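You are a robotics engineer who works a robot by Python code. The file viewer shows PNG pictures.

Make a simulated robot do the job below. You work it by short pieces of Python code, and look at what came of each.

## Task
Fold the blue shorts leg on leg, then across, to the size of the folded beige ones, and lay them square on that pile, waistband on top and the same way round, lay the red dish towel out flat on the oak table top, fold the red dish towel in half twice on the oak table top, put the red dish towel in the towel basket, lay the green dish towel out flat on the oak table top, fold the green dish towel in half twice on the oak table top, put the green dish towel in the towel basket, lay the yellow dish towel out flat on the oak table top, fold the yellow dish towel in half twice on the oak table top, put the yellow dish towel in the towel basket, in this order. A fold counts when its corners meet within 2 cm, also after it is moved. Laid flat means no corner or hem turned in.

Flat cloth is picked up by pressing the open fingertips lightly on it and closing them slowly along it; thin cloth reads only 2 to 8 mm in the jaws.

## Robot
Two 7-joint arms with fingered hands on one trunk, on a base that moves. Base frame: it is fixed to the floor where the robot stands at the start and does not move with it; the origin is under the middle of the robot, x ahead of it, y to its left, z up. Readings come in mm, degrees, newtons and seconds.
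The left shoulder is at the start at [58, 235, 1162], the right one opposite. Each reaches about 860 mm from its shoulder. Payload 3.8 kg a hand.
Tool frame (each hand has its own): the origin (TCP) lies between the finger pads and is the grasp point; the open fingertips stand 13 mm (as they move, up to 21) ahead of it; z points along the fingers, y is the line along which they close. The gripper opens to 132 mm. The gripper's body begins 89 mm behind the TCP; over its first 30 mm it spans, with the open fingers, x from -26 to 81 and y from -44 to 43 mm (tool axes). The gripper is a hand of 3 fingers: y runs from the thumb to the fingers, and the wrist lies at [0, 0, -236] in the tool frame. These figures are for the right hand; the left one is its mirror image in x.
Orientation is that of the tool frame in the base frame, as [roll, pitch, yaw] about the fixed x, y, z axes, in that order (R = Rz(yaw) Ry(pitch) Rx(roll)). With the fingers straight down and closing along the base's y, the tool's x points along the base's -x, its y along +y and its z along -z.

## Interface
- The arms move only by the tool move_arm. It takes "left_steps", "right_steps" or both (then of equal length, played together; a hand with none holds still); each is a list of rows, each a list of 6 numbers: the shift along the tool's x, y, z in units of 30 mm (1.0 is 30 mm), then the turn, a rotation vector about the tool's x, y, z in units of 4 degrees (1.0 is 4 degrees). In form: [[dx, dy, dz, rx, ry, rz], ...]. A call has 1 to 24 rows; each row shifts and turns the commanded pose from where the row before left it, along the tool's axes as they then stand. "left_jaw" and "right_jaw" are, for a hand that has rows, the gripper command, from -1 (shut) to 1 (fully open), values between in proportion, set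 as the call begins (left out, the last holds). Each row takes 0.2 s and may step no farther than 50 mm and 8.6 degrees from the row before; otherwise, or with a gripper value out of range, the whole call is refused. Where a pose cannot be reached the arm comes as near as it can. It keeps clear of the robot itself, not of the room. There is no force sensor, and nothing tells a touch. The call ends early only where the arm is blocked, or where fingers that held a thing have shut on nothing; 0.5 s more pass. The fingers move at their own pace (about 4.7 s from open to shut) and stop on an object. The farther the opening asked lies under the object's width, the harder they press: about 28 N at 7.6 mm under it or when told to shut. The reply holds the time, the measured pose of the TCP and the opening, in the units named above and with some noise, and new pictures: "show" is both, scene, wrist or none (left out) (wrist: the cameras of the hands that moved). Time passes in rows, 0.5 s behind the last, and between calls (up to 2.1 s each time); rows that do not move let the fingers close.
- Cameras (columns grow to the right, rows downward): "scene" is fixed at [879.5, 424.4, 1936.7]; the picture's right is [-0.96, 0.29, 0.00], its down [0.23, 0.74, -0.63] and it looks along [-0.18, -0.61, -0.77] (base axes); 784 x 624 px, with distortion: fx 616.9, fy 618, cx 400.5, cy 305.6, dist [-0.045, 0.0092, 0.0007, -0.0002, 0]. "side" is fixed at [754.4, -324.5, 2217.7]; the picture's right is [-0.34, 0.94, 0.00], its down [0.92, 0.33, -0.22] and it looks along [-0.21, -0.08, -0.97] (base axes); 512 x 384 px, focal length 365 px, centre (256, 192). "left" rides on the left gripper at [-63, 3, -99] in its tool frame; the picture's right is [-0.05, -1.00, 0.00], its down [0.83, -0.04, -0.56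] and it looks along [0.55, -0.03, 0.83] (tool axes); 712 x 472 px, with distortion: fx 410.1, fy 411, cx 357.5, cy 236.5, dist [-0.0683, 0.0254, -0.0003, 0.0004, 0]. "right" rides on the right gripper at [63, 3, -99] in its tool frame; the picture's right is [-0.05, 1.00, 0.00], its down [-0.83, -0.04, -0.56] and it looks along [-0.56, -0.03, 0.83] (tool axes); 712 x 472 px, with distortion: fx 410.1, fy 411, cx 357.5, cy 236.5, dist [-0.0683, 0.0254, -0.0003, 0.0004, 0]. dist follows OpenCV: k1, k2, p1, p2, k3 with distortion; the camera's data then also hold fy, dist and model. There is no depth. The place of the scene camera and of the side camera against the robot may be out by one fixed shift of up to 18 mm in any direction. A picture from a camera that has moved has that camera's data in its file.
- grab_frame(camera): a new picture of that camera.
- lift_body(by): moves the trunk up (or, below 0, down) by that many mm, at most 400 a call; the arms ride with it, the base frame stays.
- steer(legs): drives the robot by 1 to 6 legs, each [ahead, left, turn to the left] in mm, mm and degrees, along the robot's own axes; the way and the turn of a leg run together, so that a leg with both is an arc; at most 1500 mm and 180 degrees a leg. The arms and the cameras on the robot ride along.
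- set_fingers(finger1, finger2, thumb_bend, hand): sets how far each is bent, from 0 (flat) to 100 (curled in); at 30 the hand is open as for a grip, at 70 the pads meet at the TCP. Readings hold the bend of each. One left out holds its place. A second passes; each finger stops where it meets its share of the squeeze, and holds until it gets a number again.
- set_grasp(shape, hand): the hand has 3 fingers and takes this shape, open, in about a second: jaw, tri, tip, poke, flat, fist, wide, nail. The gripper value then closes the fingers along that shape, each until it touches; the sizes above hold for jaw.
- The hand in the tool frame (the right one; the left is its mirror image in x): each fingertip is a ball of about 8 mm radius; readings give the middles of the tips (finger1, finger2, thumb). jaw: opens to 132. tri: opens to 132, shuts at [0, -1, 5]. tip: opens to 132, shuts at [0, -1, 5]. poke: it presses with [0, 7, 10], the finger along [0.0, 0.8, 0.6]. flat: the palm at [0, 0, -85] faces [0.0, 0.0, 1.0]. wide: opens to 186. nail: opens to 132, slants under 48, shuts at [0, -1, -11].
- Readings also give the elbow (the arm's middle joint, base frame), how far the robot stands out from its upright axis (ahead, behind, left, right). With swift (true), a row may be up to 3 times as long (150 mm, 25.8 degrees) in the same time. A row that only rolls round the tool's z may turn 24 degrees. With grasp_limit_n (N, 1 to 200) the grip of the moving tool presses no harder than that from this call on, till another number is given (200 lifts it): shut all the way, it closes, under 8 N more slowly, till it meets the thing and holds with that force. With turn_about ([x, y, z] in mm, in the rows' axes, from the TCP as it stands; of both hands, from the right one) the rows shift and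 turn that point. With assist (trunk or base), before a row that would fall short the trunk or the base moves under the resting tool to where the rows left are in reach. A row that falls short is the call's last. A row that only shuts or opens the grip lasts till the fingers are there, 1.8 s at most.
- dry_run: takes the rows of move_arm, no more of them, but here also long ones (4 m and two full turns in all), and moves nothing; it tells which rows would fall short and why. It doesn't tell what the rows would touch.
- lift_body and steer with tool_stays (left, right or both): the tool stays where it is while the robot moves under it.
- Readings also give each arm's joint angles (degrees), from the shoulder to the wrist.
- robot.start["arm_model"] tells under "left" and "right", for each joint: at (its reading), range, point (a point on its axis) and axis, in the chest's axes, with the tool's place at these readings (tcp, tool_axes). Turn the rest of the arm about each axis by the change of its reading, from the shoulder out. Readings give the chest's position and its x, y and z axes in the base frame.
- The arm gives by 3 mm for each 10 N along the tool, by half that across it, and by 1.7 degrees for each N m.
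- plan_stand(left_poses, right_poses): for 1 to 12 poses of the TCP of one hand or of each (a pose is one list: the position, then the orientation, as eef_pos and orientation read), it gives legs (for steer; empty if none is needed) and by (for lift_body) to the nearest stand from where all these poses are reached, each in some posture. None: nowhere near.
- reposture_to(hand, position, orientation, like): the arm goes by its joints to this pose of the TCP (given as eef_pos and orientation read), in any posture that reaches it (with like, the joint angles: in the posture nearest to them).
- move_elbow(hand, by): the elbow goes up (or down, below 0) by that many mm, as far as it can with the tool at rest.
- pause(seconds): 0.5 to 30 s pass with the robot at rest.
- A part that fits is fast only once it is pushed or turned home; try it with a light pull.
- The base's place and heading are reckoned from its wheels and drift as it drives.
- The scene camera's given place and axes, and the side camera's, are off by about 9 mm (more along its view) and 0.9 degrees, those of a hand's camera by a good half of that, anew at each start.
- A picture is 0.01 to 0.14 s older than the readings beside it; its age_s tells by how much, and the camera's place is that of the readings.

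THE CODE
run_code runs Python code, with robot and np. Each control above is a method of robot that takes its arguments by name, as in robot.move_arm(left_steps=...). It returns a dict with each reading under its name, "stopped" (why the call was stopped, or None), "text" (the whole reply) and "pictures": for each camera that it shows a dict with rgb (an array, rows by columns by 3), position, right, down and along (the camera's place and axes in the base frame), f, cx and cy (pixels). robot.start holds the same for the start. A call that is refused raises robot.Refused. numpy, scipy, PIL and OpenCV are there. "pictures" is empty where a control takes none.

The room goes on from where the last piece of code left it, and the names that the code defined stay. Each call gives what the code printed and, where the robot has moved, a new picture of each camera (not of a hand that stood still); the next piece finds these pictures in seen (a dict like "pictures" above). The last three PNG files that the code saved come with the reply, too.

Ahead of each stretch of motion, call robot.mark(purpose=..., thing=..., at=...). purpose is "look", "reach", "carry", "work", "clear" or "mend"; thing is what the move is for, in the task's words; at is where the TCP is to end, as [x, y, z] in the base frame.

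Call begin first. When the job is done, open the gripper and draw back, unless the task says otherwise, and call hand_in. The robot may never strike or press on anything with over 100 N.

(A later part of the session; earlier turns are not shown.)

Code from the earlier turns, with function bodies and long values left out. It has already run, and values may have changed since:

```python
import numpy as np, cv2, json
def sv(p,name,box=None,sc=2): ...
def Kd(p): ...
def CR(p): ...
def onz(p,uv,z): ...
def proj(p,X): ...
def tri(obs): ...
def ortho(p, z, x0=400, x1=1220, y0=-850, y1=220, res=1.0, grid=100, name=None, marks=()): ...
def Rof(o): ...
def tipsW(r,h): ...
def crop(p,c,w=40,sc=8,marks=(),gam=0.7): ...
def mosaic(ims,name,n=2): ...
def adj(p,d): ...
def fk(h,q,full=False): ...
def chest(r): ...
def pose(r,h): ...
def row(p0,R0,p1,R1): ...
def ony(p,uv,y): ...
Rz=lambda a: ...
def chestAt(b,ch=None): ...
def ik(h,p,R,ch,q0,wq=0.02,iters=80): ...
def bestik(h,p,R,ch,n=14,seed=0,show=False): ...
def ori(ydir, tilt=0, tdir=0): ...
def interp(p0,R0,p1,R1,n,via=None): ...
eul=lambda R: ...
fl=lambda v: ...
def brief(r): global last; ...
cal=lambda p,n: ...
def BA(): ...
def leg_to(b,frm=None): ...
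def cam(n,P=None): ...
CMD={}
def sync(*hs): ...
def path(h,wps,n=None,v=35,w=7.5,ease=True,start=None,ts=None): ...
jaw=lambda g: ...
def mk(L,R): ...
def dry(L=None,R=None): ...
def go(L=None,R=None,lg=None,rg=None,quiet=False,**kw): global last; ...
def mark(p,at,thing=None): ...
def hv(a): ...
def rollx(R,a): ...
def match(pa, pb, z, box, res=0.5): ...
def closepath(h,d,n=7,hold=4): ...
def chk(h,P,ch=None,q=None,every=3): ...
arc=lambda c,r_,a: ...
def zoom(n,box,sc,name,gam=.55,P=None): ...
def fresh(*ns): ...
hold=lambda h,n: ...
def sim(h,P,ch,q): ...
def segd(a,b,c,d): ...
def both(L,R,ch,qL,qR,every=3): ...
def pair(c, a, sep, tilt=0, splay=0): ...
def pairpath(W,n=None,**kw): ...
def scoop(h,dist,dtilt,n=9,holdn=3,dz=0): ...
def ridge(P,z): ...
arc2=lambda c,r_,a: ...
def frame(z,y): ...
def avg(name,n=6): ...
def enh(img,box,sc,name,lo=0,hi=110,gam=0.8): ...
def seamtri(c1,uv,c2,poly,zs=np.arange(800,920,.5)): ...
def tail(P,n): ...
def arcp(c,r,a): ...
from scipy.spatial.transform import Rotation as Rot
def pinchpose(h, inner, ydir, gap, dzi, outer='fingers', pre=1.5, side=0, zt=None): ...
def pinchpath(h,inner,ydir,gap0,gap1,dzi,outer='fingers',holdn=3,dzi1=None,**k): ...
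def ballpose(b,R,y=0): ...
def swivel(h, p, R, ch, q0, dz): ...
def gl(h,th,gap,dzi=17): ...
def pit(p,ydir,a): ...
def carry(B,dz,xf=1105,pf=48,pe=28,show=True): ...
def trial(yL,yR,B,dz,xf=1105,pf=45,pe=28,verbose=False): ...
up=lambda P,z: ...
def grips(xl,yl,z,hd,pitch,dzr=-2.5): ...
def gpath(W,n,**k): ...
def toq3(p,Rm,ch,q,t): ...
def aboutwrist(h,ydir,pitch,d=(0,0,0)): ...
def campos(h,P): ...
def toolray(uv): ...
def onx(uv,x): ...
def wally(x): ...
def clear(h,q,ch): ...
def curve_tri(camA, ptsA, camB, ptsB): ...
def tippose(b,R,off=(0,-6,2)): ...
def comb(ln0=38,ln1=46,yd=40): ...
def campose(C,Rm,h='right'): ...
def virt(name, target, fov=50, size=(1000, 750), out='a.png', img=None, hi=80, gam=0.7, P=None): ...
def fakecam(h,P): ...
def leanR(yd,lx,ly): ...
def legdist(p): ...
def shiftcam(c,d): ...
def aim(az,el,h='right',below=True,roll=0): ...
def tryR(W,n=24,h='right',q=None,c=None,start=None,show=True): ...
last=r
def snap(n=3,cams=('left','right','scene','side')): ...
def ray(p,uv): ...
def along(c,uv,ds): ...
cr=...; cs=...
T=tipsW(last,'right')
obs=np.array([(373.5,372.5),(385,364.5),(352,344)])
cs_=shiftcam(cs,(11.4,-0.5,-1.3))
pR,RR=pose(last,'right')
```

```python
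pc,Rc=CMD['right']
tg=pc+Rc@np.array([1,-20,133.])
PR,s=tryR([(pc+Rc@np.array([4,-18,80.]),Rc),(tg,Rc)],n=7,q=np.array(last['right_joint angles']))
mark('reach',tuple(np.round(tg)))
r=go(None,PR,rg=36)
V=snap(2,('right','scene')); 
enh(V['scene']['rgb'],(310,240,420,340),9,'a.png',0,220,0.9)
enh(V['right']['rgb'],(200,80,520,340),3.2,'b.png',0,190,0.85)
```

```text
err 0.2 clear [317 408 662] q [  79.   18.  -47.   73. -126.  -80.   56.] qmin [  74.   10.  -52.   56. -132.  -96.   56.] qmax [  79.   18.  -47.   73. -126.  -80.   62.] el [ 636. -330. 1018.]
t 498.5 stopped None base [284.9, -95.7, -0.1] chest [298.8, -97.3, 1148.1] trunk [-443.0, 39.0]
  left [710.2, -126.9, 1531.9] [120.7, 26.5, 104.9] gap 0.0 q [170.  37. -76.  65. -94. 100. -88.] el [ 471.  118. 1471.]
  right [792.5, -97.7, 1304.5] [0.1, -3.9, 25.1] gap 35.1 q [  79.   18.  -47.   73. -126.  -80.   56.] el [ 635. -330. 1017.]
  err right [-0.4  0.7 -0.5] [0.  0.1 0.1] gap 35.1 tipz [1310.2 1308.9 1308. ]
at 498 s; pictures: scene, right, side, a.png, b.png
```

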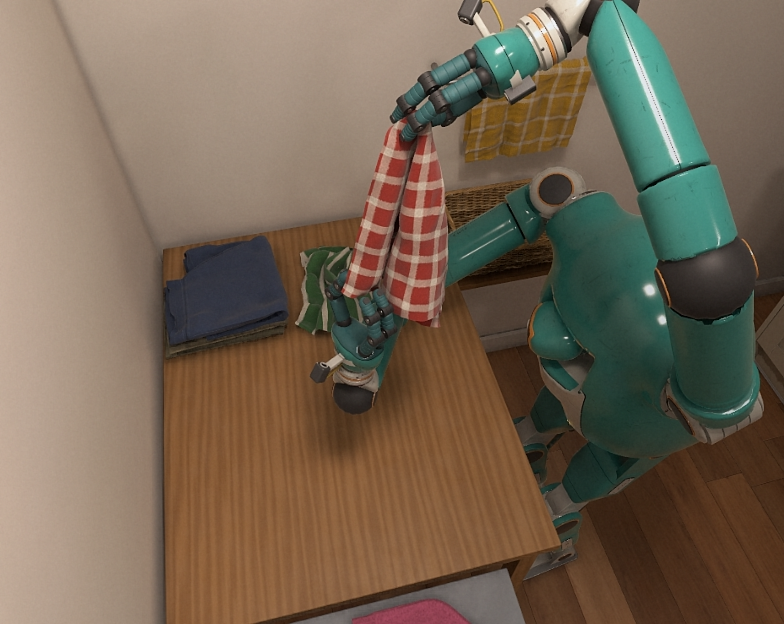

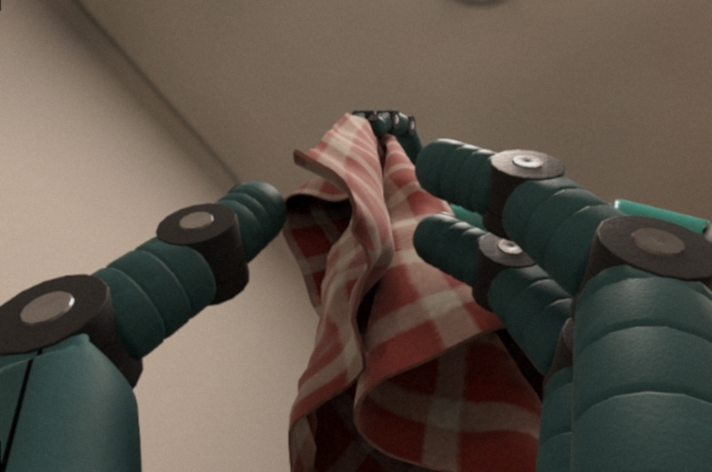

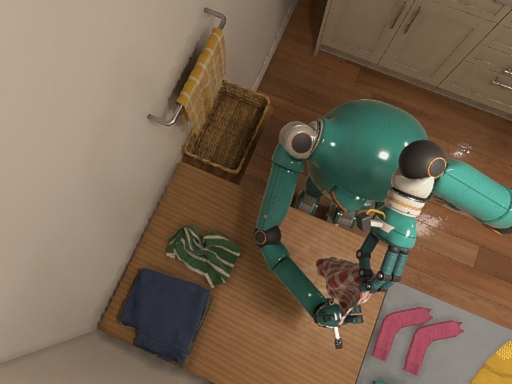

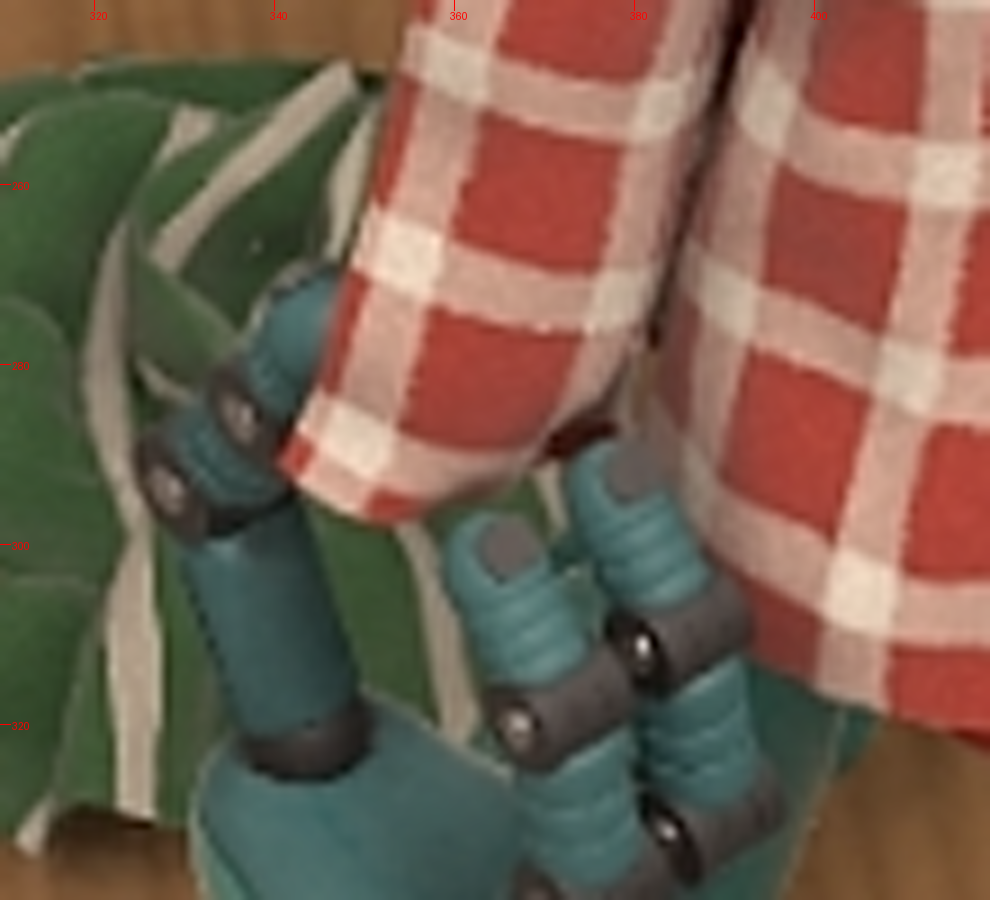

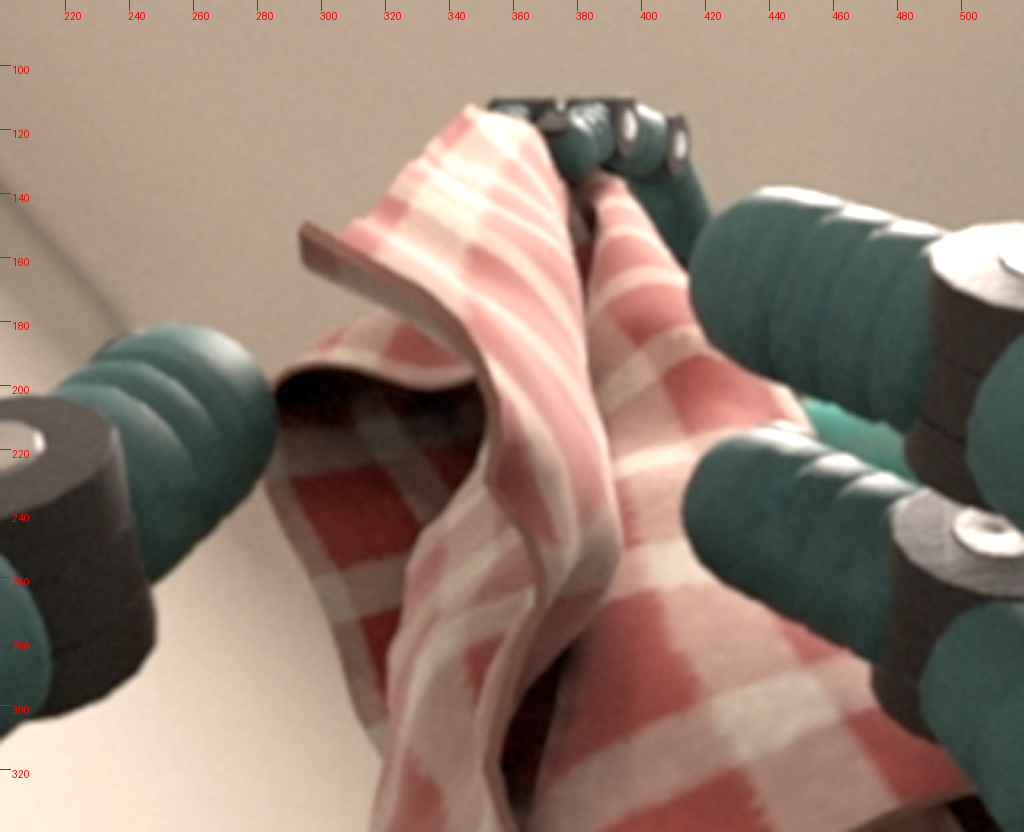

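```python
pR,RR=pose(last,'right'); cr2=V['right']
for nm,u1,u2 in (('A',(290,55),(294,151)),('e1',(316,76),(347,190)),('e2',(316,94),(351,229))):
    X,e=tri([(cr,u1),(cr2,u2)]); print(nm,RR.T@(X-pR),np.round(e,1))
X,e=tri([(cs_,(341.3,291)),(cr2,(294,151))]); print(RR.T@(X-pR),e)
```

```text
A [ 20.6 -12.8  -0.1] [0.9 0.9]
e1 [ 9.9  0.1 -1.9] [0.9 0.9]
e2 [ 2.3  0.5 -8.8] [1.3 1.3]
[ 19.9 -10.7  -1.1] [1.380014960016502, 1.3800149600166036]
at 498 s; pictures: none, as the robot has not moved
```

```python
pc,Rc=CMD['right']
PR=tail(path('right',[(pc+Rc@np.array([0,0,8.]),Rc)],n=2),5)
r=go(None,PR,rg=0); print(r['right_fingertips'])
V=snap(2,('right','scene')); 
enh(V['scene']['rgb'],(310,240,420,340),9,'a.png',0,220,0.9)
enh(V['right']['rgb'],(200,80,520,340),3.2,'b.png',0,190,0.85)
```

```text
t 500.3 stopped None base [284.9, -95.7, -0.1] chest [298.7, -97.3, 1148.2] trunk [-443.0, 39.0]
  left [710.1, -126.9, 1532.0] [120.7, 26.5, 104.9] gap 0.0 q [170.  37. -76.  65. -94. 100. -88.] el [ 471.  118. 1471.]
  right [792.6, -97.6, 1312.1] [0.2, -4.0, 25.1] gap 0.0 q [  80.   18.  -46.   74. -125.  -80.   56.] el [ 637. -330. 1021.]
  err right [ 0.2  1.  -0.9] [0.2 0.1 0.1] gap 0.0 tipz [1320.1 1318.  1317.2]
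[[12.0, 6.7, 7.2], [-12.1, 6.7, 6.7], [-0.3, -6.0, 5.2]]
at 501 s; pictures: scene, right, side, a.png, b.png
```

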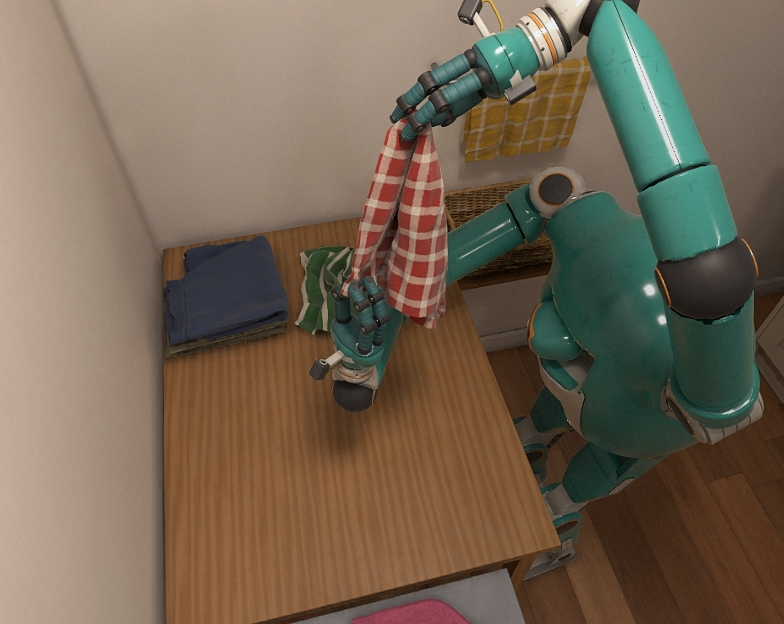

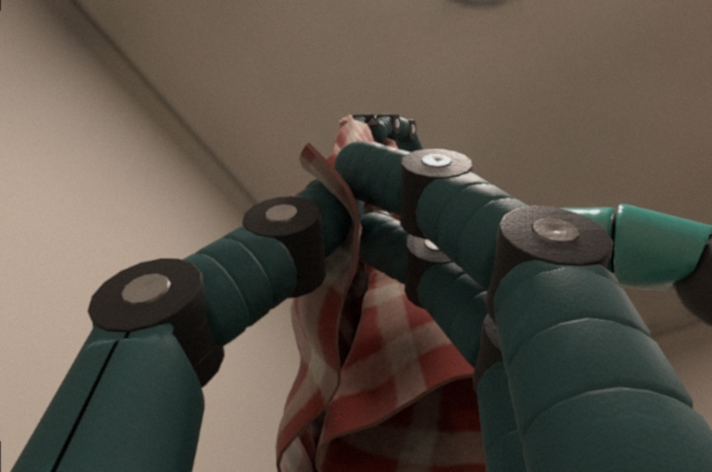

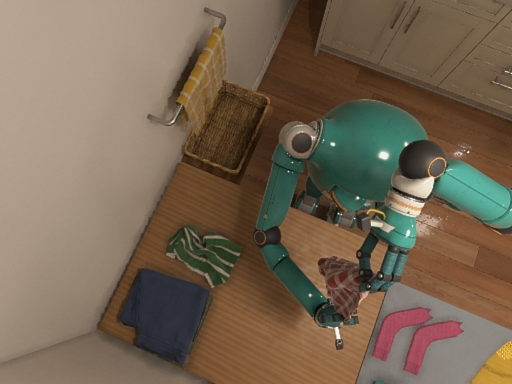

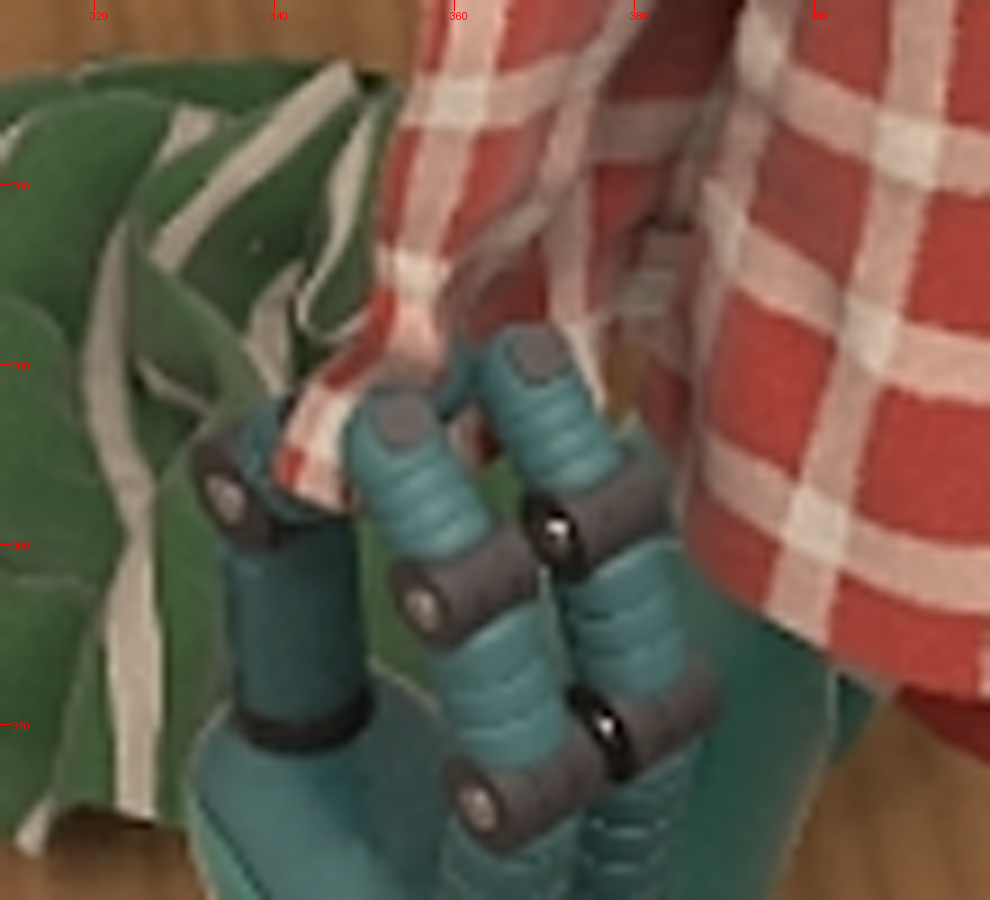

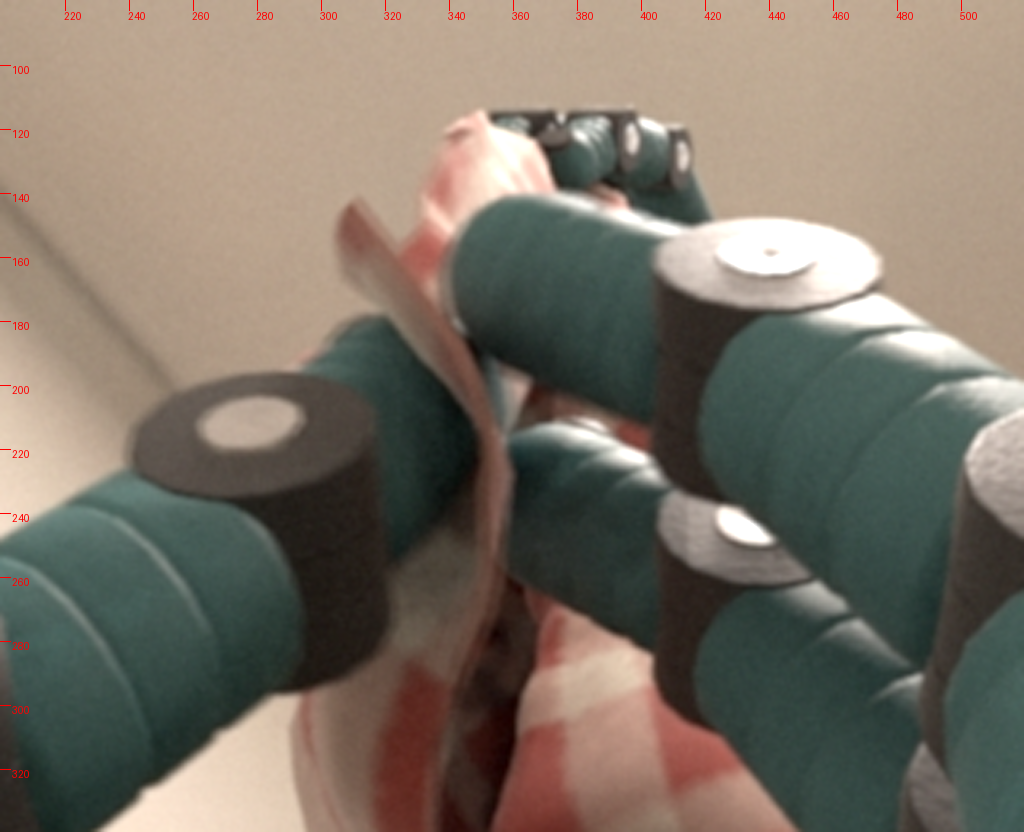

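```python
ch=chest(last); qL=np.array(last['left_joint angles']); qR=np.array(last['right_joint angles'])
As=[np.array(a,float) for a in ((803,-108,1335),(817,-120,1368),(830,-130,1400))]
Ds=[(-15,85,195),(50,165,115),(85,185,-15)]
RRs=[ori(270,150,95)@Rz(0),ori(255,118,75),ori(245,85,65)]
print(np.round(CMD['right'][1],2)); print(np.round(RRs[0],2))
PR,s=tryR(list(zip(As,RRs)),n=15)
PL,s=tryR([(a+d,R) for a,d,R in zip(As,Ds,(ori(35,63,-5),ori(40,65,-15),ori(45,68,-25)))],n=15,h='left',q=qL)
print([round(np.linalg.norm(l[0]-r_[0])) for l,r_ in zip(PL,PR)])
both(PL,PR,ch,qL,qR,3); ok=dry(PL,PR)
```

```text
[[ 0.9 -0.4 -0.1]
 [ 0.4  0.9 -0. ]
 [ 0.1 -0.   1. ]]
[[ 1.  -0.2 -0. ]
 [ 0.2  0.8  0.5]
 [-0.  -0.5  0.9]]
  err 0.2 clear [146 175 404] q [ 157.   74. -119.   94. -158.  -25.  108.] qmin [  79.   21. -119.   76. -158.  -77.   50.] qmax [ 157.   78.  -47.  103. -126.  -18.  108.] el [ 491. -520. 1386.]
  err 0.2 clear None q [144.  76. -91.  90. -84.  47. -80.] qmin [144.  39. -91.  66. -94.  47. -91.] qmax [169.  76. -76.  90. -83. 100. -80.] el [ 514.  335. 1358.]
[232, 223, 216, 212, 210, 210, 210, 209, 209, 208, 204, 200, 199, 201, 204]
0 L 0 [ 716. -116. 1533.] [169.  39. -76.  66. -94. 100. -88.] R 0 [ 794. -100. 1315.] [  79.   21.  -47.   76. -126.  -77.   55.] elR [ 638. -346. 1024.] d 401
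3 L 0 [ 761.  -53. 1532.] [167.  49. -82.  71. -90.  91. -89.] R 0 [ 801. -106. 1330.] [  80.   37.  -49.   86. -128.  -60.   52.] elR [ 635. -431. 1057.] d 395
6 L 0 [ 812.    2. 1523.] [164.  58. -86.  73. -87.  82. -91.] R 0 [ 808. -113. 1347.] [  83.   53.  -50.   96. -128.  -41.   50.] elR [ 615. -502. 1110.] d 378
9 L 0 [ 865.   44. 1485.] [157.  66. -89.  77. -85.  69. -89.] R 0 [ 817. -120. 1368.] [  92.   67.  -53.  103. -129.  -22.   52.] elR [ 584. -548. 1181.] d 347
12 L 0 [ 901.   54. 1426.] [149.  72. -90.  84. -83.  55. -84.] R 0 [ 826. -127. 1389.] [ 133.   78.  -93.  100. -148.  -19.   90.] elR [ 525. -550. 1321.] d 317
14 L 0 [ 915.   55. 1385.] [144.  76. -91.  90. -84.  47. -80.] R 0 [ 830. -130. 1400.] [ 157.   74. -119.   94. -158.  -25.  108.] elR [ 491. -520. 1386.] d 309
every row is in reach
at 501 s; pictures: scene, side
```

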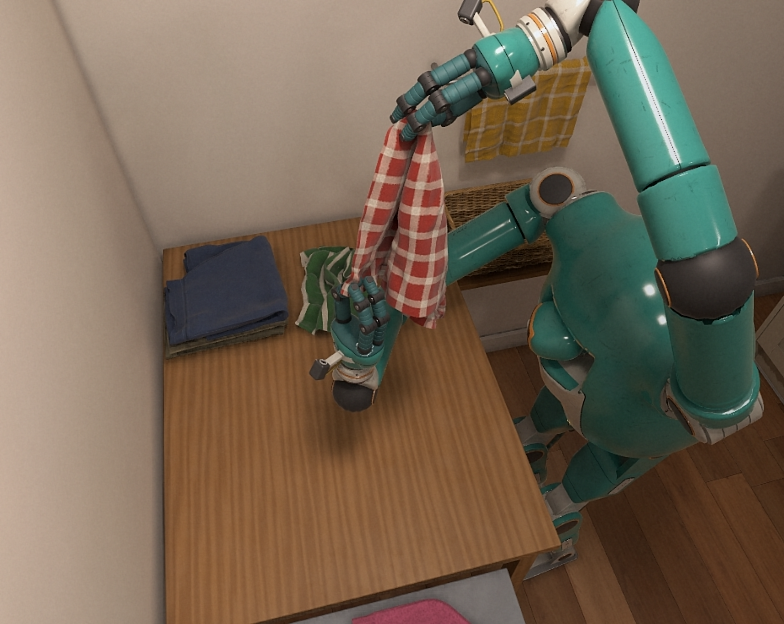

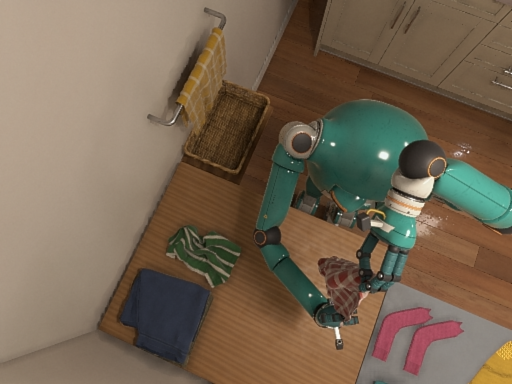

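```python
for az in (15,25,35):
    RRs=[aim(az,60,roll=-25),aim(az,28,roll=-58),aim(az,-5,roll=-90)]
    print(az,np.round(RRs[-1][:,1],2))
    PR,s=tryR(list(zip(As,RRs)),n=18)
    print([np.round(a[1][4:]).tolist() for a in s][::2])
```

```text
15 [-0.1 -0.  -1. ]
  err 0.2 clear [287 324 546] q [ 108.   41.  -28.  113.   32.  -96. -129.] qmin [  61.   12.  -46.   78. -124.  -96. -129.] qmax [108.  41. -26. 126.  32. -32.  52.] el [ 652. -409. 1222.]
[[-124.0, -75.0, 52.0], [-117.0, -59.0, 32.0], [-104.0, -43.0, 5.0], [-78.0, -32.0, -36.0], [-45.0, -45.0, -71.0], [-25.0, -64.0, -89.0], [-6.0, -77.0, -103.0], [13.0, -86.0, -115.0], [29.0, -95.0, -126.0]]
25 [-0.1 -0.  -1. ]
  err 0.1 clear [211 232 509] q [ 117.   62.  -47.  114.   50.  -70. -118.] qmin [  63.   19.  -47.   78. -124.  -75. -118.] qmax [117.  62. -28. 127.  50. -32.  52.] el [ 595. -495. 1285.]
[[-124.0, -75.0, 52.0], [-115.0, -57.0, 34.0], [-100.0, -40.0, 8.0], [-67.0, -32.0, -34.0], [-37.0, -45.0, -58.0], [-16.0, -59.0, -73.0], [5.0, -64.0, -84.0], [27.0, -65.0, -97.0], [46.0, -69.0, -113.0]]
35 [-0.1 -0.1 -1. ]
  err 0.2 clear [162 188 475] q [ 135.   74.  -75.  113.   61.  -41. -115.] qmin [  65.   20.  -75.   78. -124.  -75. -115.] qmax [135.  75. -30. 126.  61. -30.  53.] el [ 530. -532. 1338.]
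[[-124.0, -75.0, 53.0], [-114.0, -56.0, 38.0], [-96.0, -36.0, 14.0], [-63.0, -30.0, -22.0], [-36.0, -40.0, -41.0], [-15.0, -48.0, -54.0], [6.0, -46.0, -66.0], [29.0, -41.0, -84.0], [55.0, -40.0, -109.0]]
at 501 s; pictures: none, as the robot has not moved
```

```python
RRs=[aim(28,60,roll=-25),aim(30,28,roll=-58),aim(30,-8,roll=-90)]
PR,s=tryR(list(zip(As,RRs)),n=19)
Ds=[(5,80,195),(70,150,115),(105,170,-20)]
PL,s=tryR([(a+d,R) for a,d,R in zip(As,Ds,(ori(35,63,-5),ori(40,65,-15),ori(45,68,-25)))],n=19,h='left',q=qL)
print([round(np.linalg.norm(l[0]-r_[0])) for l,r_ in zip(PL,PR)])
if dry(PL,PR):
    mark('carry',(830,-130,1400))
    r=go(PL,PR); print(r['right_fingertips'],r['left_fingertips'])
    V=snap(2); V=snap(2); cs=V['scene']
    enh(cs['rgb'],(200,160,440,480),3.4,'a.png',5,200,0.8)
```

```text
err 0.2 clear [182 205 491] q [ 125.   68.  -58.  111.   61.  -58. -120.] qmin [  63.   20.  -58.   78. -124.  -75. -120.] qmax [125.  69. -28. 127.  61. -30.  53.] el [ 564. -514. 1315.]
  err 0.2 clear None q [142.  72. -90.  86. -85.  46. -80.] qmin [142.  38. -90.  66. -94.  46. -92.] qmax [169.  72. -76.  86. -84. 100. -80.] el [ 531.  320. 1358.]
[232, 224, 217, 212, 208, 206, 205, 205, 204, 203, 202, 201, 199, 196, 194, 194, 195, 198, 201]
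every row is in reach
t 505.1 stopped None base [284.9, -95.7, -0.1] chest [299.1, -97.6, 1147.3] trunk [-443.0, 39.0]
  left [934.8, 40.8, 1379.2] [139.5, 60.8, 110.7] gap 0.0 q [128.  70. -68.  86. -95.  56. -80.] el [ 558.  324. 1319.]
  right [829.8, -129.0, 1399.6] [-98.0, -0.1, -60.0] gap 0.0 q [ 124.   68.  -56.  111.   61.  -59. -120.] el [ 569. -512. 1309.]
  err left [-0.2  0.8 -0.8] [-0.1 -0.2  0.1] gap 0.0 tipz [1388.5 1367.7 1377.2]
  err right [-0.2  1.  -0.4] [-0.1 -0.1  0. ] gap 0.0 tipz [1396.7 1392.  1402.5]
[[12.2, 2.4, 3.7], [-12.1, 6.7, 6.7], [0.1, -3.6, 5.0]] [[-11.5, 3.7, 5.2], [12.1, 4.0, 5.9], [-0.3, -3.5, 3.1]]
at 507 s; pictures: scene, right, left, side, a.png
```

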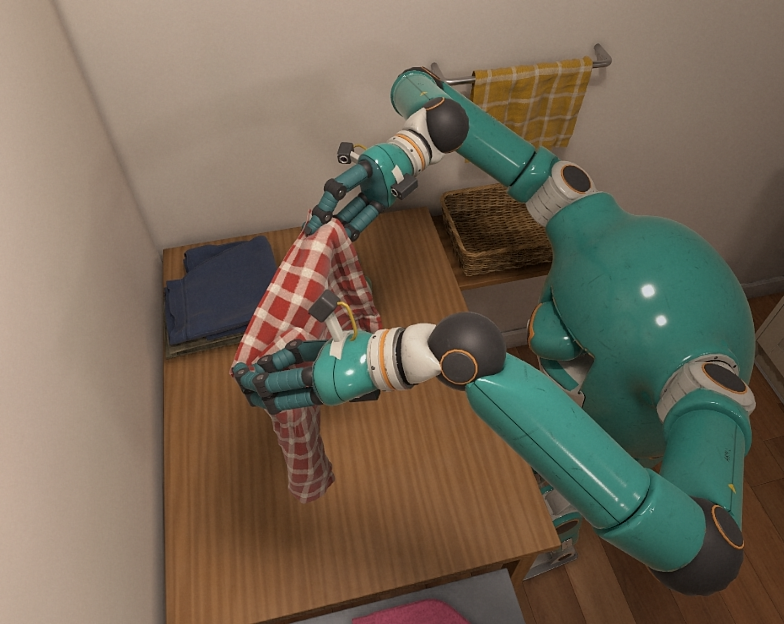

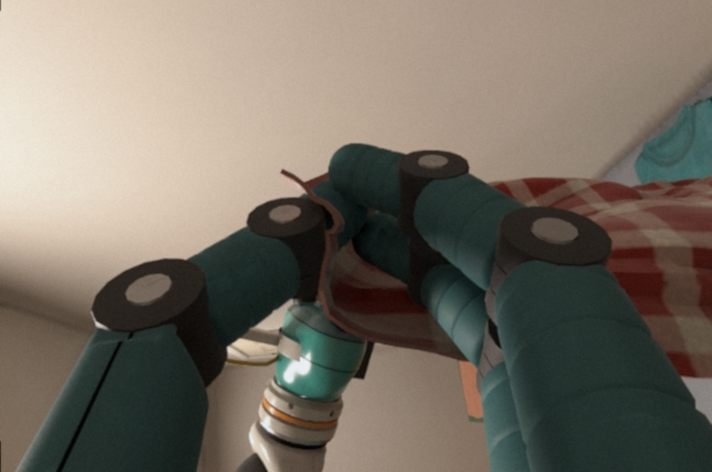

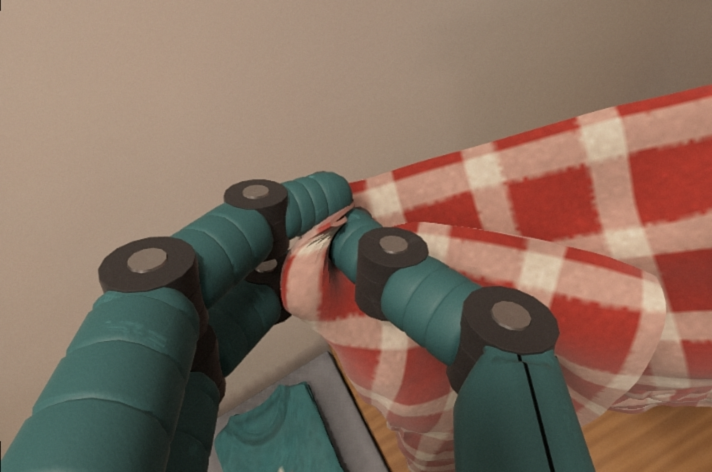

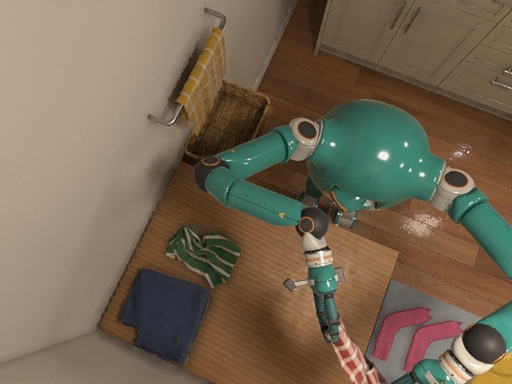

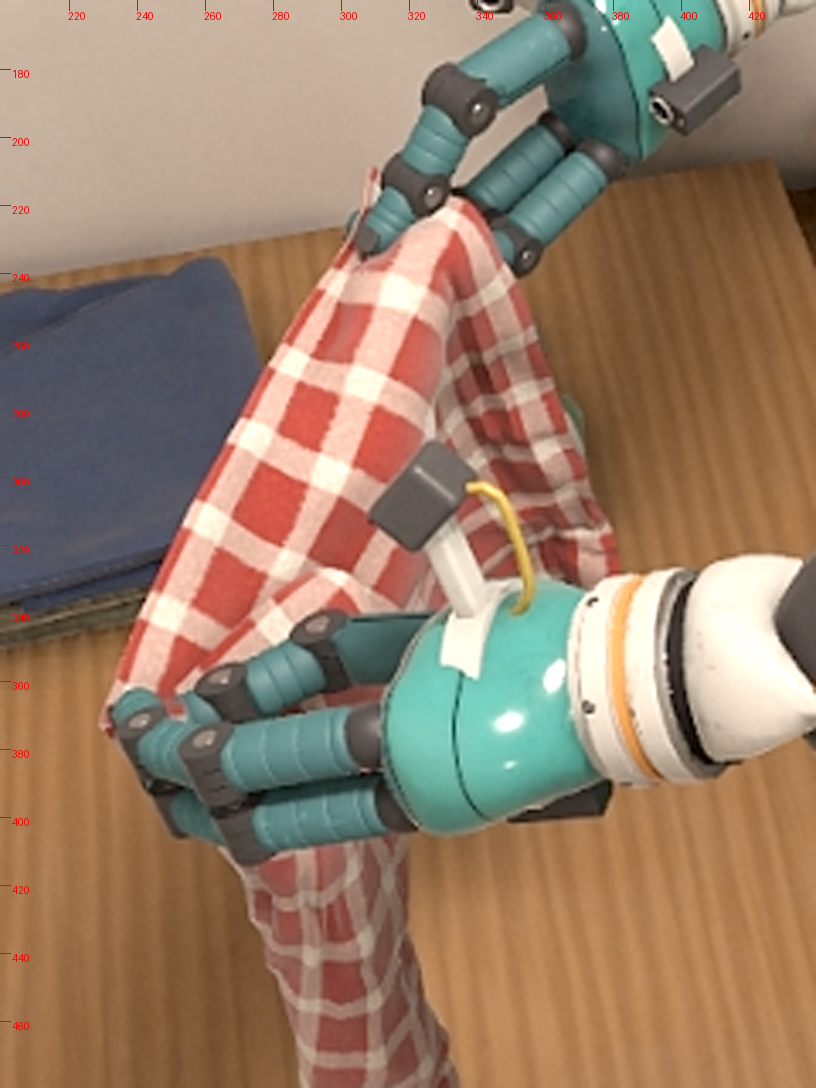

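```python
ch=chest(last); qL=np.array(last['left_joint angles']); qR=np.array(last['right_joint angles'])
pL,RL=CMD['left']; print(np.round(RL,2))
Rv=aim(-58,-12,'left'); print(np.round(Rv,2), np.degrees(Rot.from_matrix(RL.T@Rv).as_rotvec()))
for sg in (1,-1):
    Rm=aim(-40,-20,'left',roll=sg*80); print(sg,np.degrees(Rot.from_matrix(RL.T@Rm).magnitude()))
    PL,s=tryR([(pL+(-35,10,-25),RL),((830,90,1270),Rm),((765,80,1130),Rv)],n=26,h='left',q=qL)
```

```text
[[-0.2  0.5  0.8]
 [ 0.5  0.8 -0.4]
 [-0.9  0.3 -0.4]]
[[ 0.1 -0.8  0.5]
 [-0.2 -0.5 -0.8]
 [ 1.   0.  -0.2]] [-22.1 -43.2 163.3]
1 115.15524933062068
  err 0.2 clear None q [ 83. 107. -70. 127.  12.  17.  -5.] qmin [ 83.  74. -71.  92. -96.  17. -77.] qmax [128. 107. -65. 127.  12.  56.  30.] el [ 404.  446. 1240.]
-1 86.3431983202673
  err 55.5 clear None q [  50.  108.  -35.  128. -164.  -15. -172.] qmin [  50.   73. -146.   91. -164.  -15. -172.] qmax [170. 108. -21. 128. -77.  56. -75.] el [ 390.  448. 1240.]
at 507 s; pictures: none, as the robot has not moved
```

```python
Rv=aim(-55,0,'left',below=False); print(np.degrees(Rot.from_matrix(RL.T@Rv).magnitude()))
PL,s=tryR([(pL+(-8,-8,-25),RL),(pL+(-60,25,-70),aim(-35,-22,'left',below=False)),((810,85,1210),aim(-48,-8,'left',below=False)),((775,70,1140),Rv)],n=13,h='left',q=qL)
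if dry(PL,None):
    mark('clear',(775,70,1140))
    r=go(PL,None,lg=44); print(r['right_fingertips'],r['left_fingertips'])
    V=snap(3); V=snap(2); cs=V['scene']
    enh(cs['rgb'],(240,180,460,480),3.4,'a.png',5,200,0.8)
```

```text
39.10004697379904
  err 0.2 clear None q [  29.   86.   -9.  127.  -28.   10. -153.] qmin [  29.   71.  -69.   89.  -97.    8. -153.] qmax [128. 103.  -9. 127. -25.  55. -68.] el [ 412.  457. 1118.]
every row is in reach
t 510.2 stopped None base [284.9, -95.7, -0.1] chest [299.1, -97.7, 1147.0] trunk [-443.0, 39.0]
  left [775.3, 70.0, 1139.3] [25.0, 89.7, -29.6] gap 46.4 q [  30.   87.  -10.  127.  -23.    9. -159.] el [ 412.  457. 1121.]
  right [829.5, -128.9, 1399.9] [-97.9, 0.0, -60.0] gap 0.0 q [ 124.   68.  -56.  111.   61.  -59. -120.] el [ 569. -512. 1309.]
  err left [ 0.3  0.  -0.7] [-0.1 -0.3  0.4] gap 46.4 tipz [1151.3 1127.3 1139.3]
[[12.2, 2.4, 3.7], [-12.1, 6.7, 6.7], [0.1, -3.6, 5.0]] [[-11.9, 30.0, 5.0], [12.1, 29.5, 4.9], [-0.1, -31.6, 3.6]]
at 514 s; pictures: scene, left, side, a.png
```

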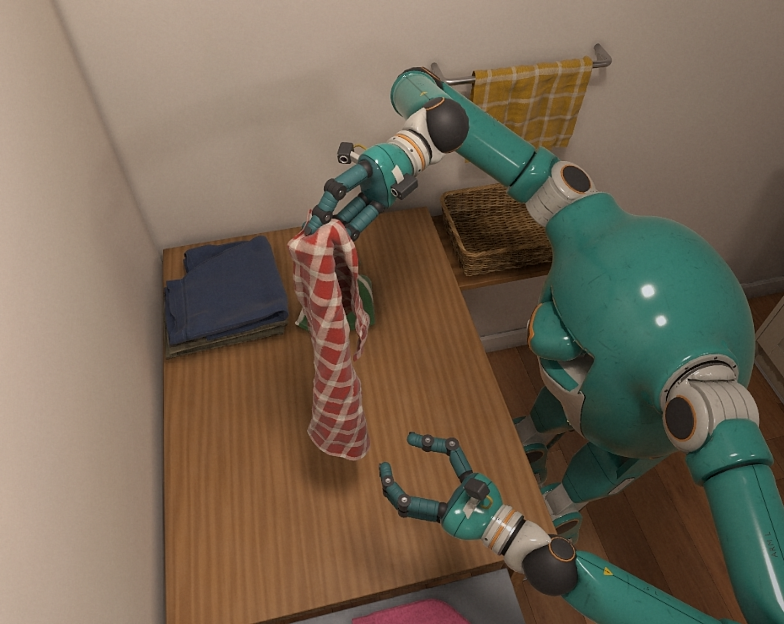

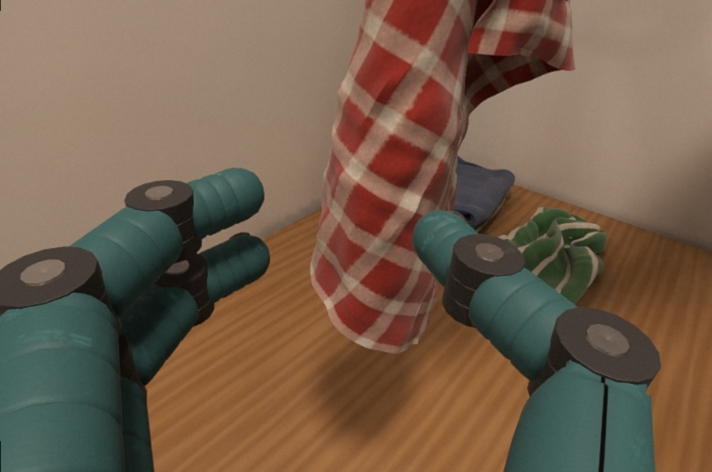

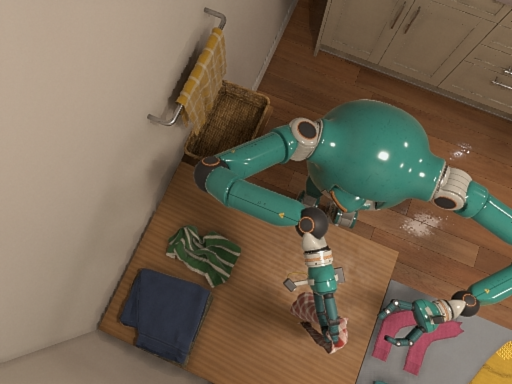

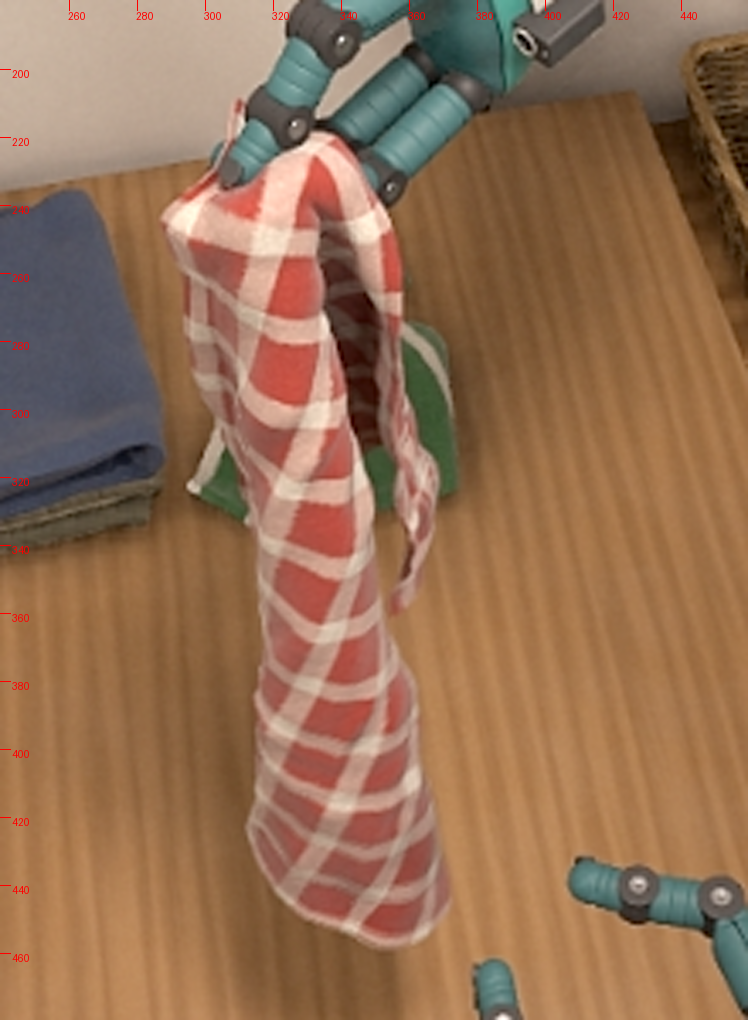

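```python
cl=V['left']; cd=V['side']
T=tipsW(last,'left'); print(T, proj(cs,T))
obs=np.array([(385,466),(385.5,469),(411.5,438.5)])
for t,o in zip(T,obs):
    v=ray(cs,o)[0]; d=t-np.array(cs['position']); print('off',np.round(np.array(cs['position'])+v*(d@v)-t,1))
enh(avg('left',3),(420,0,620,140),5.5,'a.png',0,170,0.8)
enh(avg('scene',5),(325,270,395,380),9,'b.png',0,200,0.85)
enh(avg('side',5),(280,280,360,365),11,'c.png',0,200,0.8)
```

```text
[[ 802.6   83.3 1151.3]
 [ 802.2   83.1 1127.3]
 [ 751.6   48.8 1139.3]] [[379.7 466. ]
 [380.3 473.2]
 [408.6 437.8]]
off [-6.7  2.  -0.1]
off [-8.3 -2.9  2.2]
off [-3.7  2.1 -0.4]
at 516 s; pictures: a.png, b.png, c.png
```

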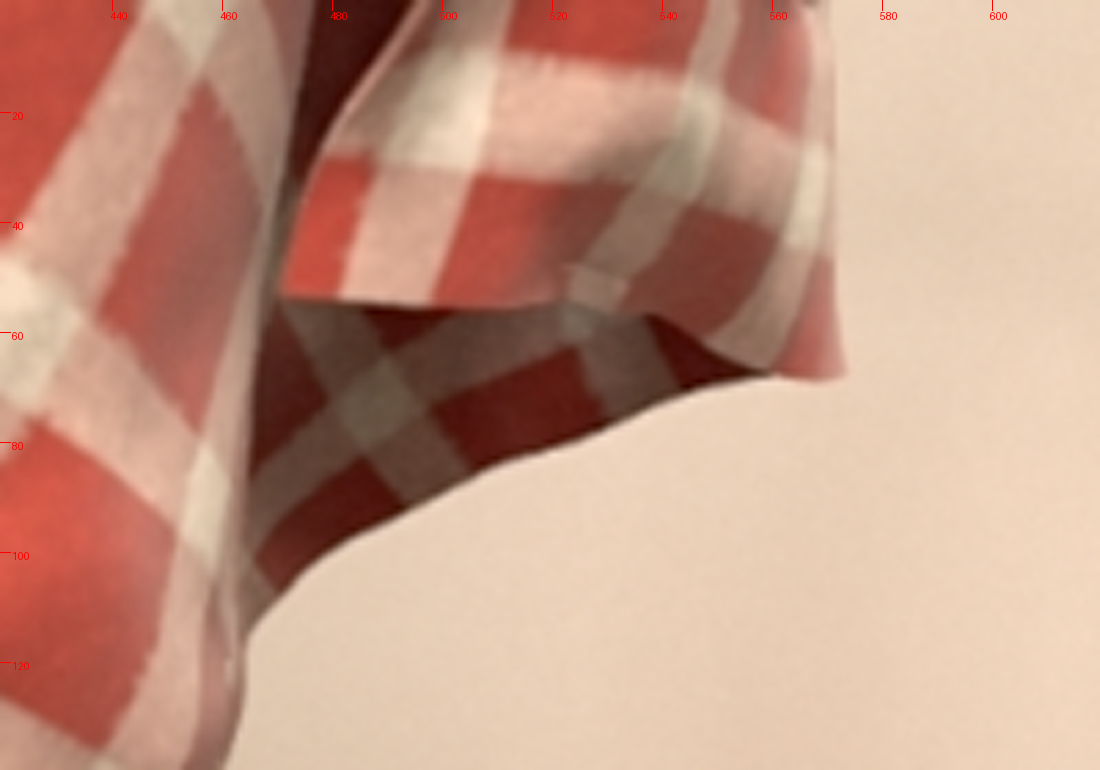

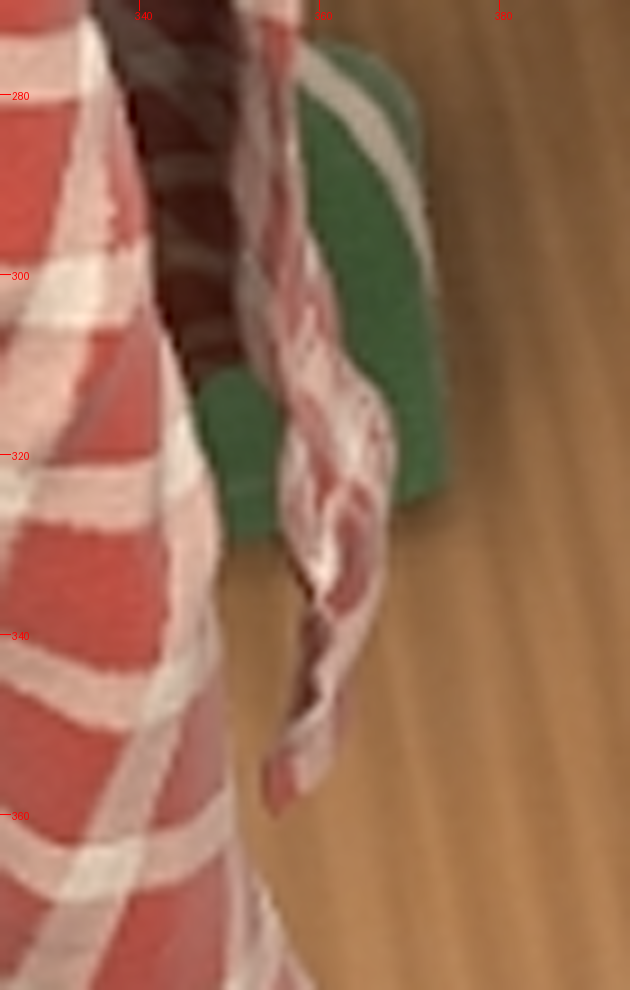

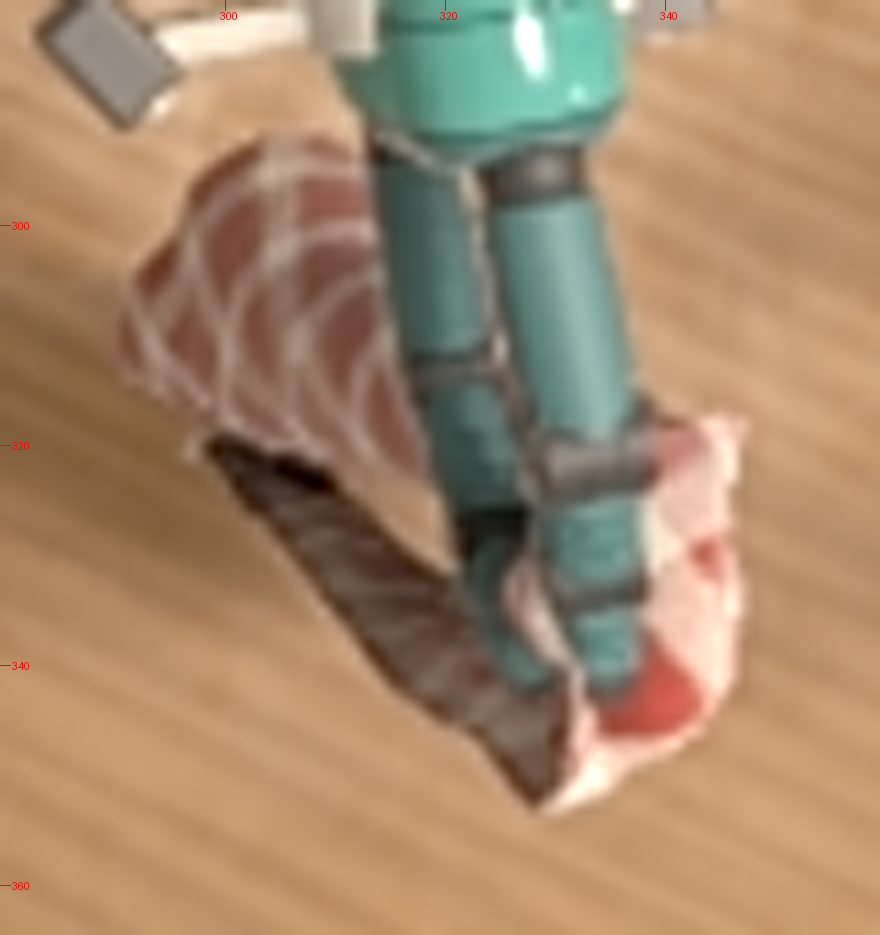

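```python
cs_=shiftcam(cs,(6,-0.5,-0.5))
for nm,us,ul in (('D',(355,360.5),(471,53)),('w1',(360,356),(490,54.5)),('up1',(355,352.5),(478,28)),('up2',(361,346),(496,0)),('pleat',(352,310),(573,68))):
    X,e=tri([(cs_,us),(cl,ul)]); print(nm,X,np.round(e,1))
for ul in ((490,54.5),(527,55),(573,68)):
    print(ul,[ (np.round(p).tolist(),np.round(proj(cs_,p)).tolist()) for p in along(cl,ul,(260,280,300,320,340,360))])
```

```text
D [ 800.8  -76.6 1172.9] [1.6 1.6]
w1 [ 791.9  -82.  1173. ] [1.5 1.5]
up1 [ 799.9  -81.  1185.4] [0.5 0.5]
up2 [ 791.6  -79.2 1199.7] [0.6 0.6]
pleat [ 771.9 -185.5 1156.2] [10. 10.]
(490, 54.5) [([794.0, -94.0, 1172.0], [357.0, 350.0]), ([800.0, -113.0, 1169.0], [350.0, 342.0]), ([807.0, -132.0, 1166.0], [344.0, 334.0]), ([813.0, -151.0, 1164.0], [337.0, 326.0]), ([819.0, -170.0, 1161.0], [331.0, 319.0]), ([825.0, -189.0, 1158.0], [325.0, 312.0])]
(527, 55) [([776.0, -100.0, 1174.0], [368.0, 343.0]), ([780.0, -119.0, 1171.0], [362.0, 335.0]), ([785.0, -139.0, 1169.0], [356.0, 326.0]), ([789.0, -158.0, 1166.0], [351.0, 319.0]), ([794.0, -177.0, 1164.0], [345.0, 311.0]), ([798.0, -196.0, 1161.0], [339.0, 303.0])]
(573, 68) [([751.0, -104.0, 1171.0], [384.0, 338.0]), ([754.0, -124.0, 1168.0], [379.0, 330.0]), ([756.0, -143.0, 1165.0], [374.0, 321.0]), ([759.0, -163.0, 1162.0], [369.0, 313.0]), ([762.0, -183.0, 1160.0], [364.0, 306.0]), ([764.0, -202.0, 1157.0], [359.0, 298.0])]
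at 516 s; pictures: none, as the robot has not moved
```

```python
ch=chest(last); qL=np.array(last['left_joint angles']); qR=np.array(last['right_joint angles'])
print('body',tri([(cs_,(331,355)),(cl,(405,50))]))
Rg=aim(-85,3,'left',below=False)
PL,s=tryR([((785,10,1178),aim(-75,2,'left',below=False)),((790,-45,1190),Rg),((789,-90,1191),Rg)],n=12,h='left',q=qL)
print([np.round(a[1]).tolist() for a in s][::2]); dry(PL,None)
```

```text
body (array([ 839.5,  -91. , 1170.5]), [7.2687439036887955, 7.26874390368886])
  err 0.2 clear None q [  73.   62.  -39.  104.  -28.   34. -153.] qmin [  32.   62.  -39.  103.  -28.   12. -159.] qmax [  73.   86.  -11.  125.  -22.   40. -153.] el [ 576.  358. 1095.]
[[32.0, 86.0, -11.0, 125.0, -22.0, 12.0, -159.0], [43.0, 83.0, -18.0, 120.0, -22.0, 21.0, -158.0], [53.0, 78.0, -24.0, 114.0, -23.0, 29.0, -157.0], [61.0, 72.0, -29.0, 108.0, -24.0, 35.0, -156.0], [68.0, 65.0, -33.0, 103.0, -25.0, 40.0, -156.0], [72.0, 62.0, -37.0, 104.0, -28.0, 35.0, -154.0]]
every row is in reach
at 516 s; pictures: scene, side
```

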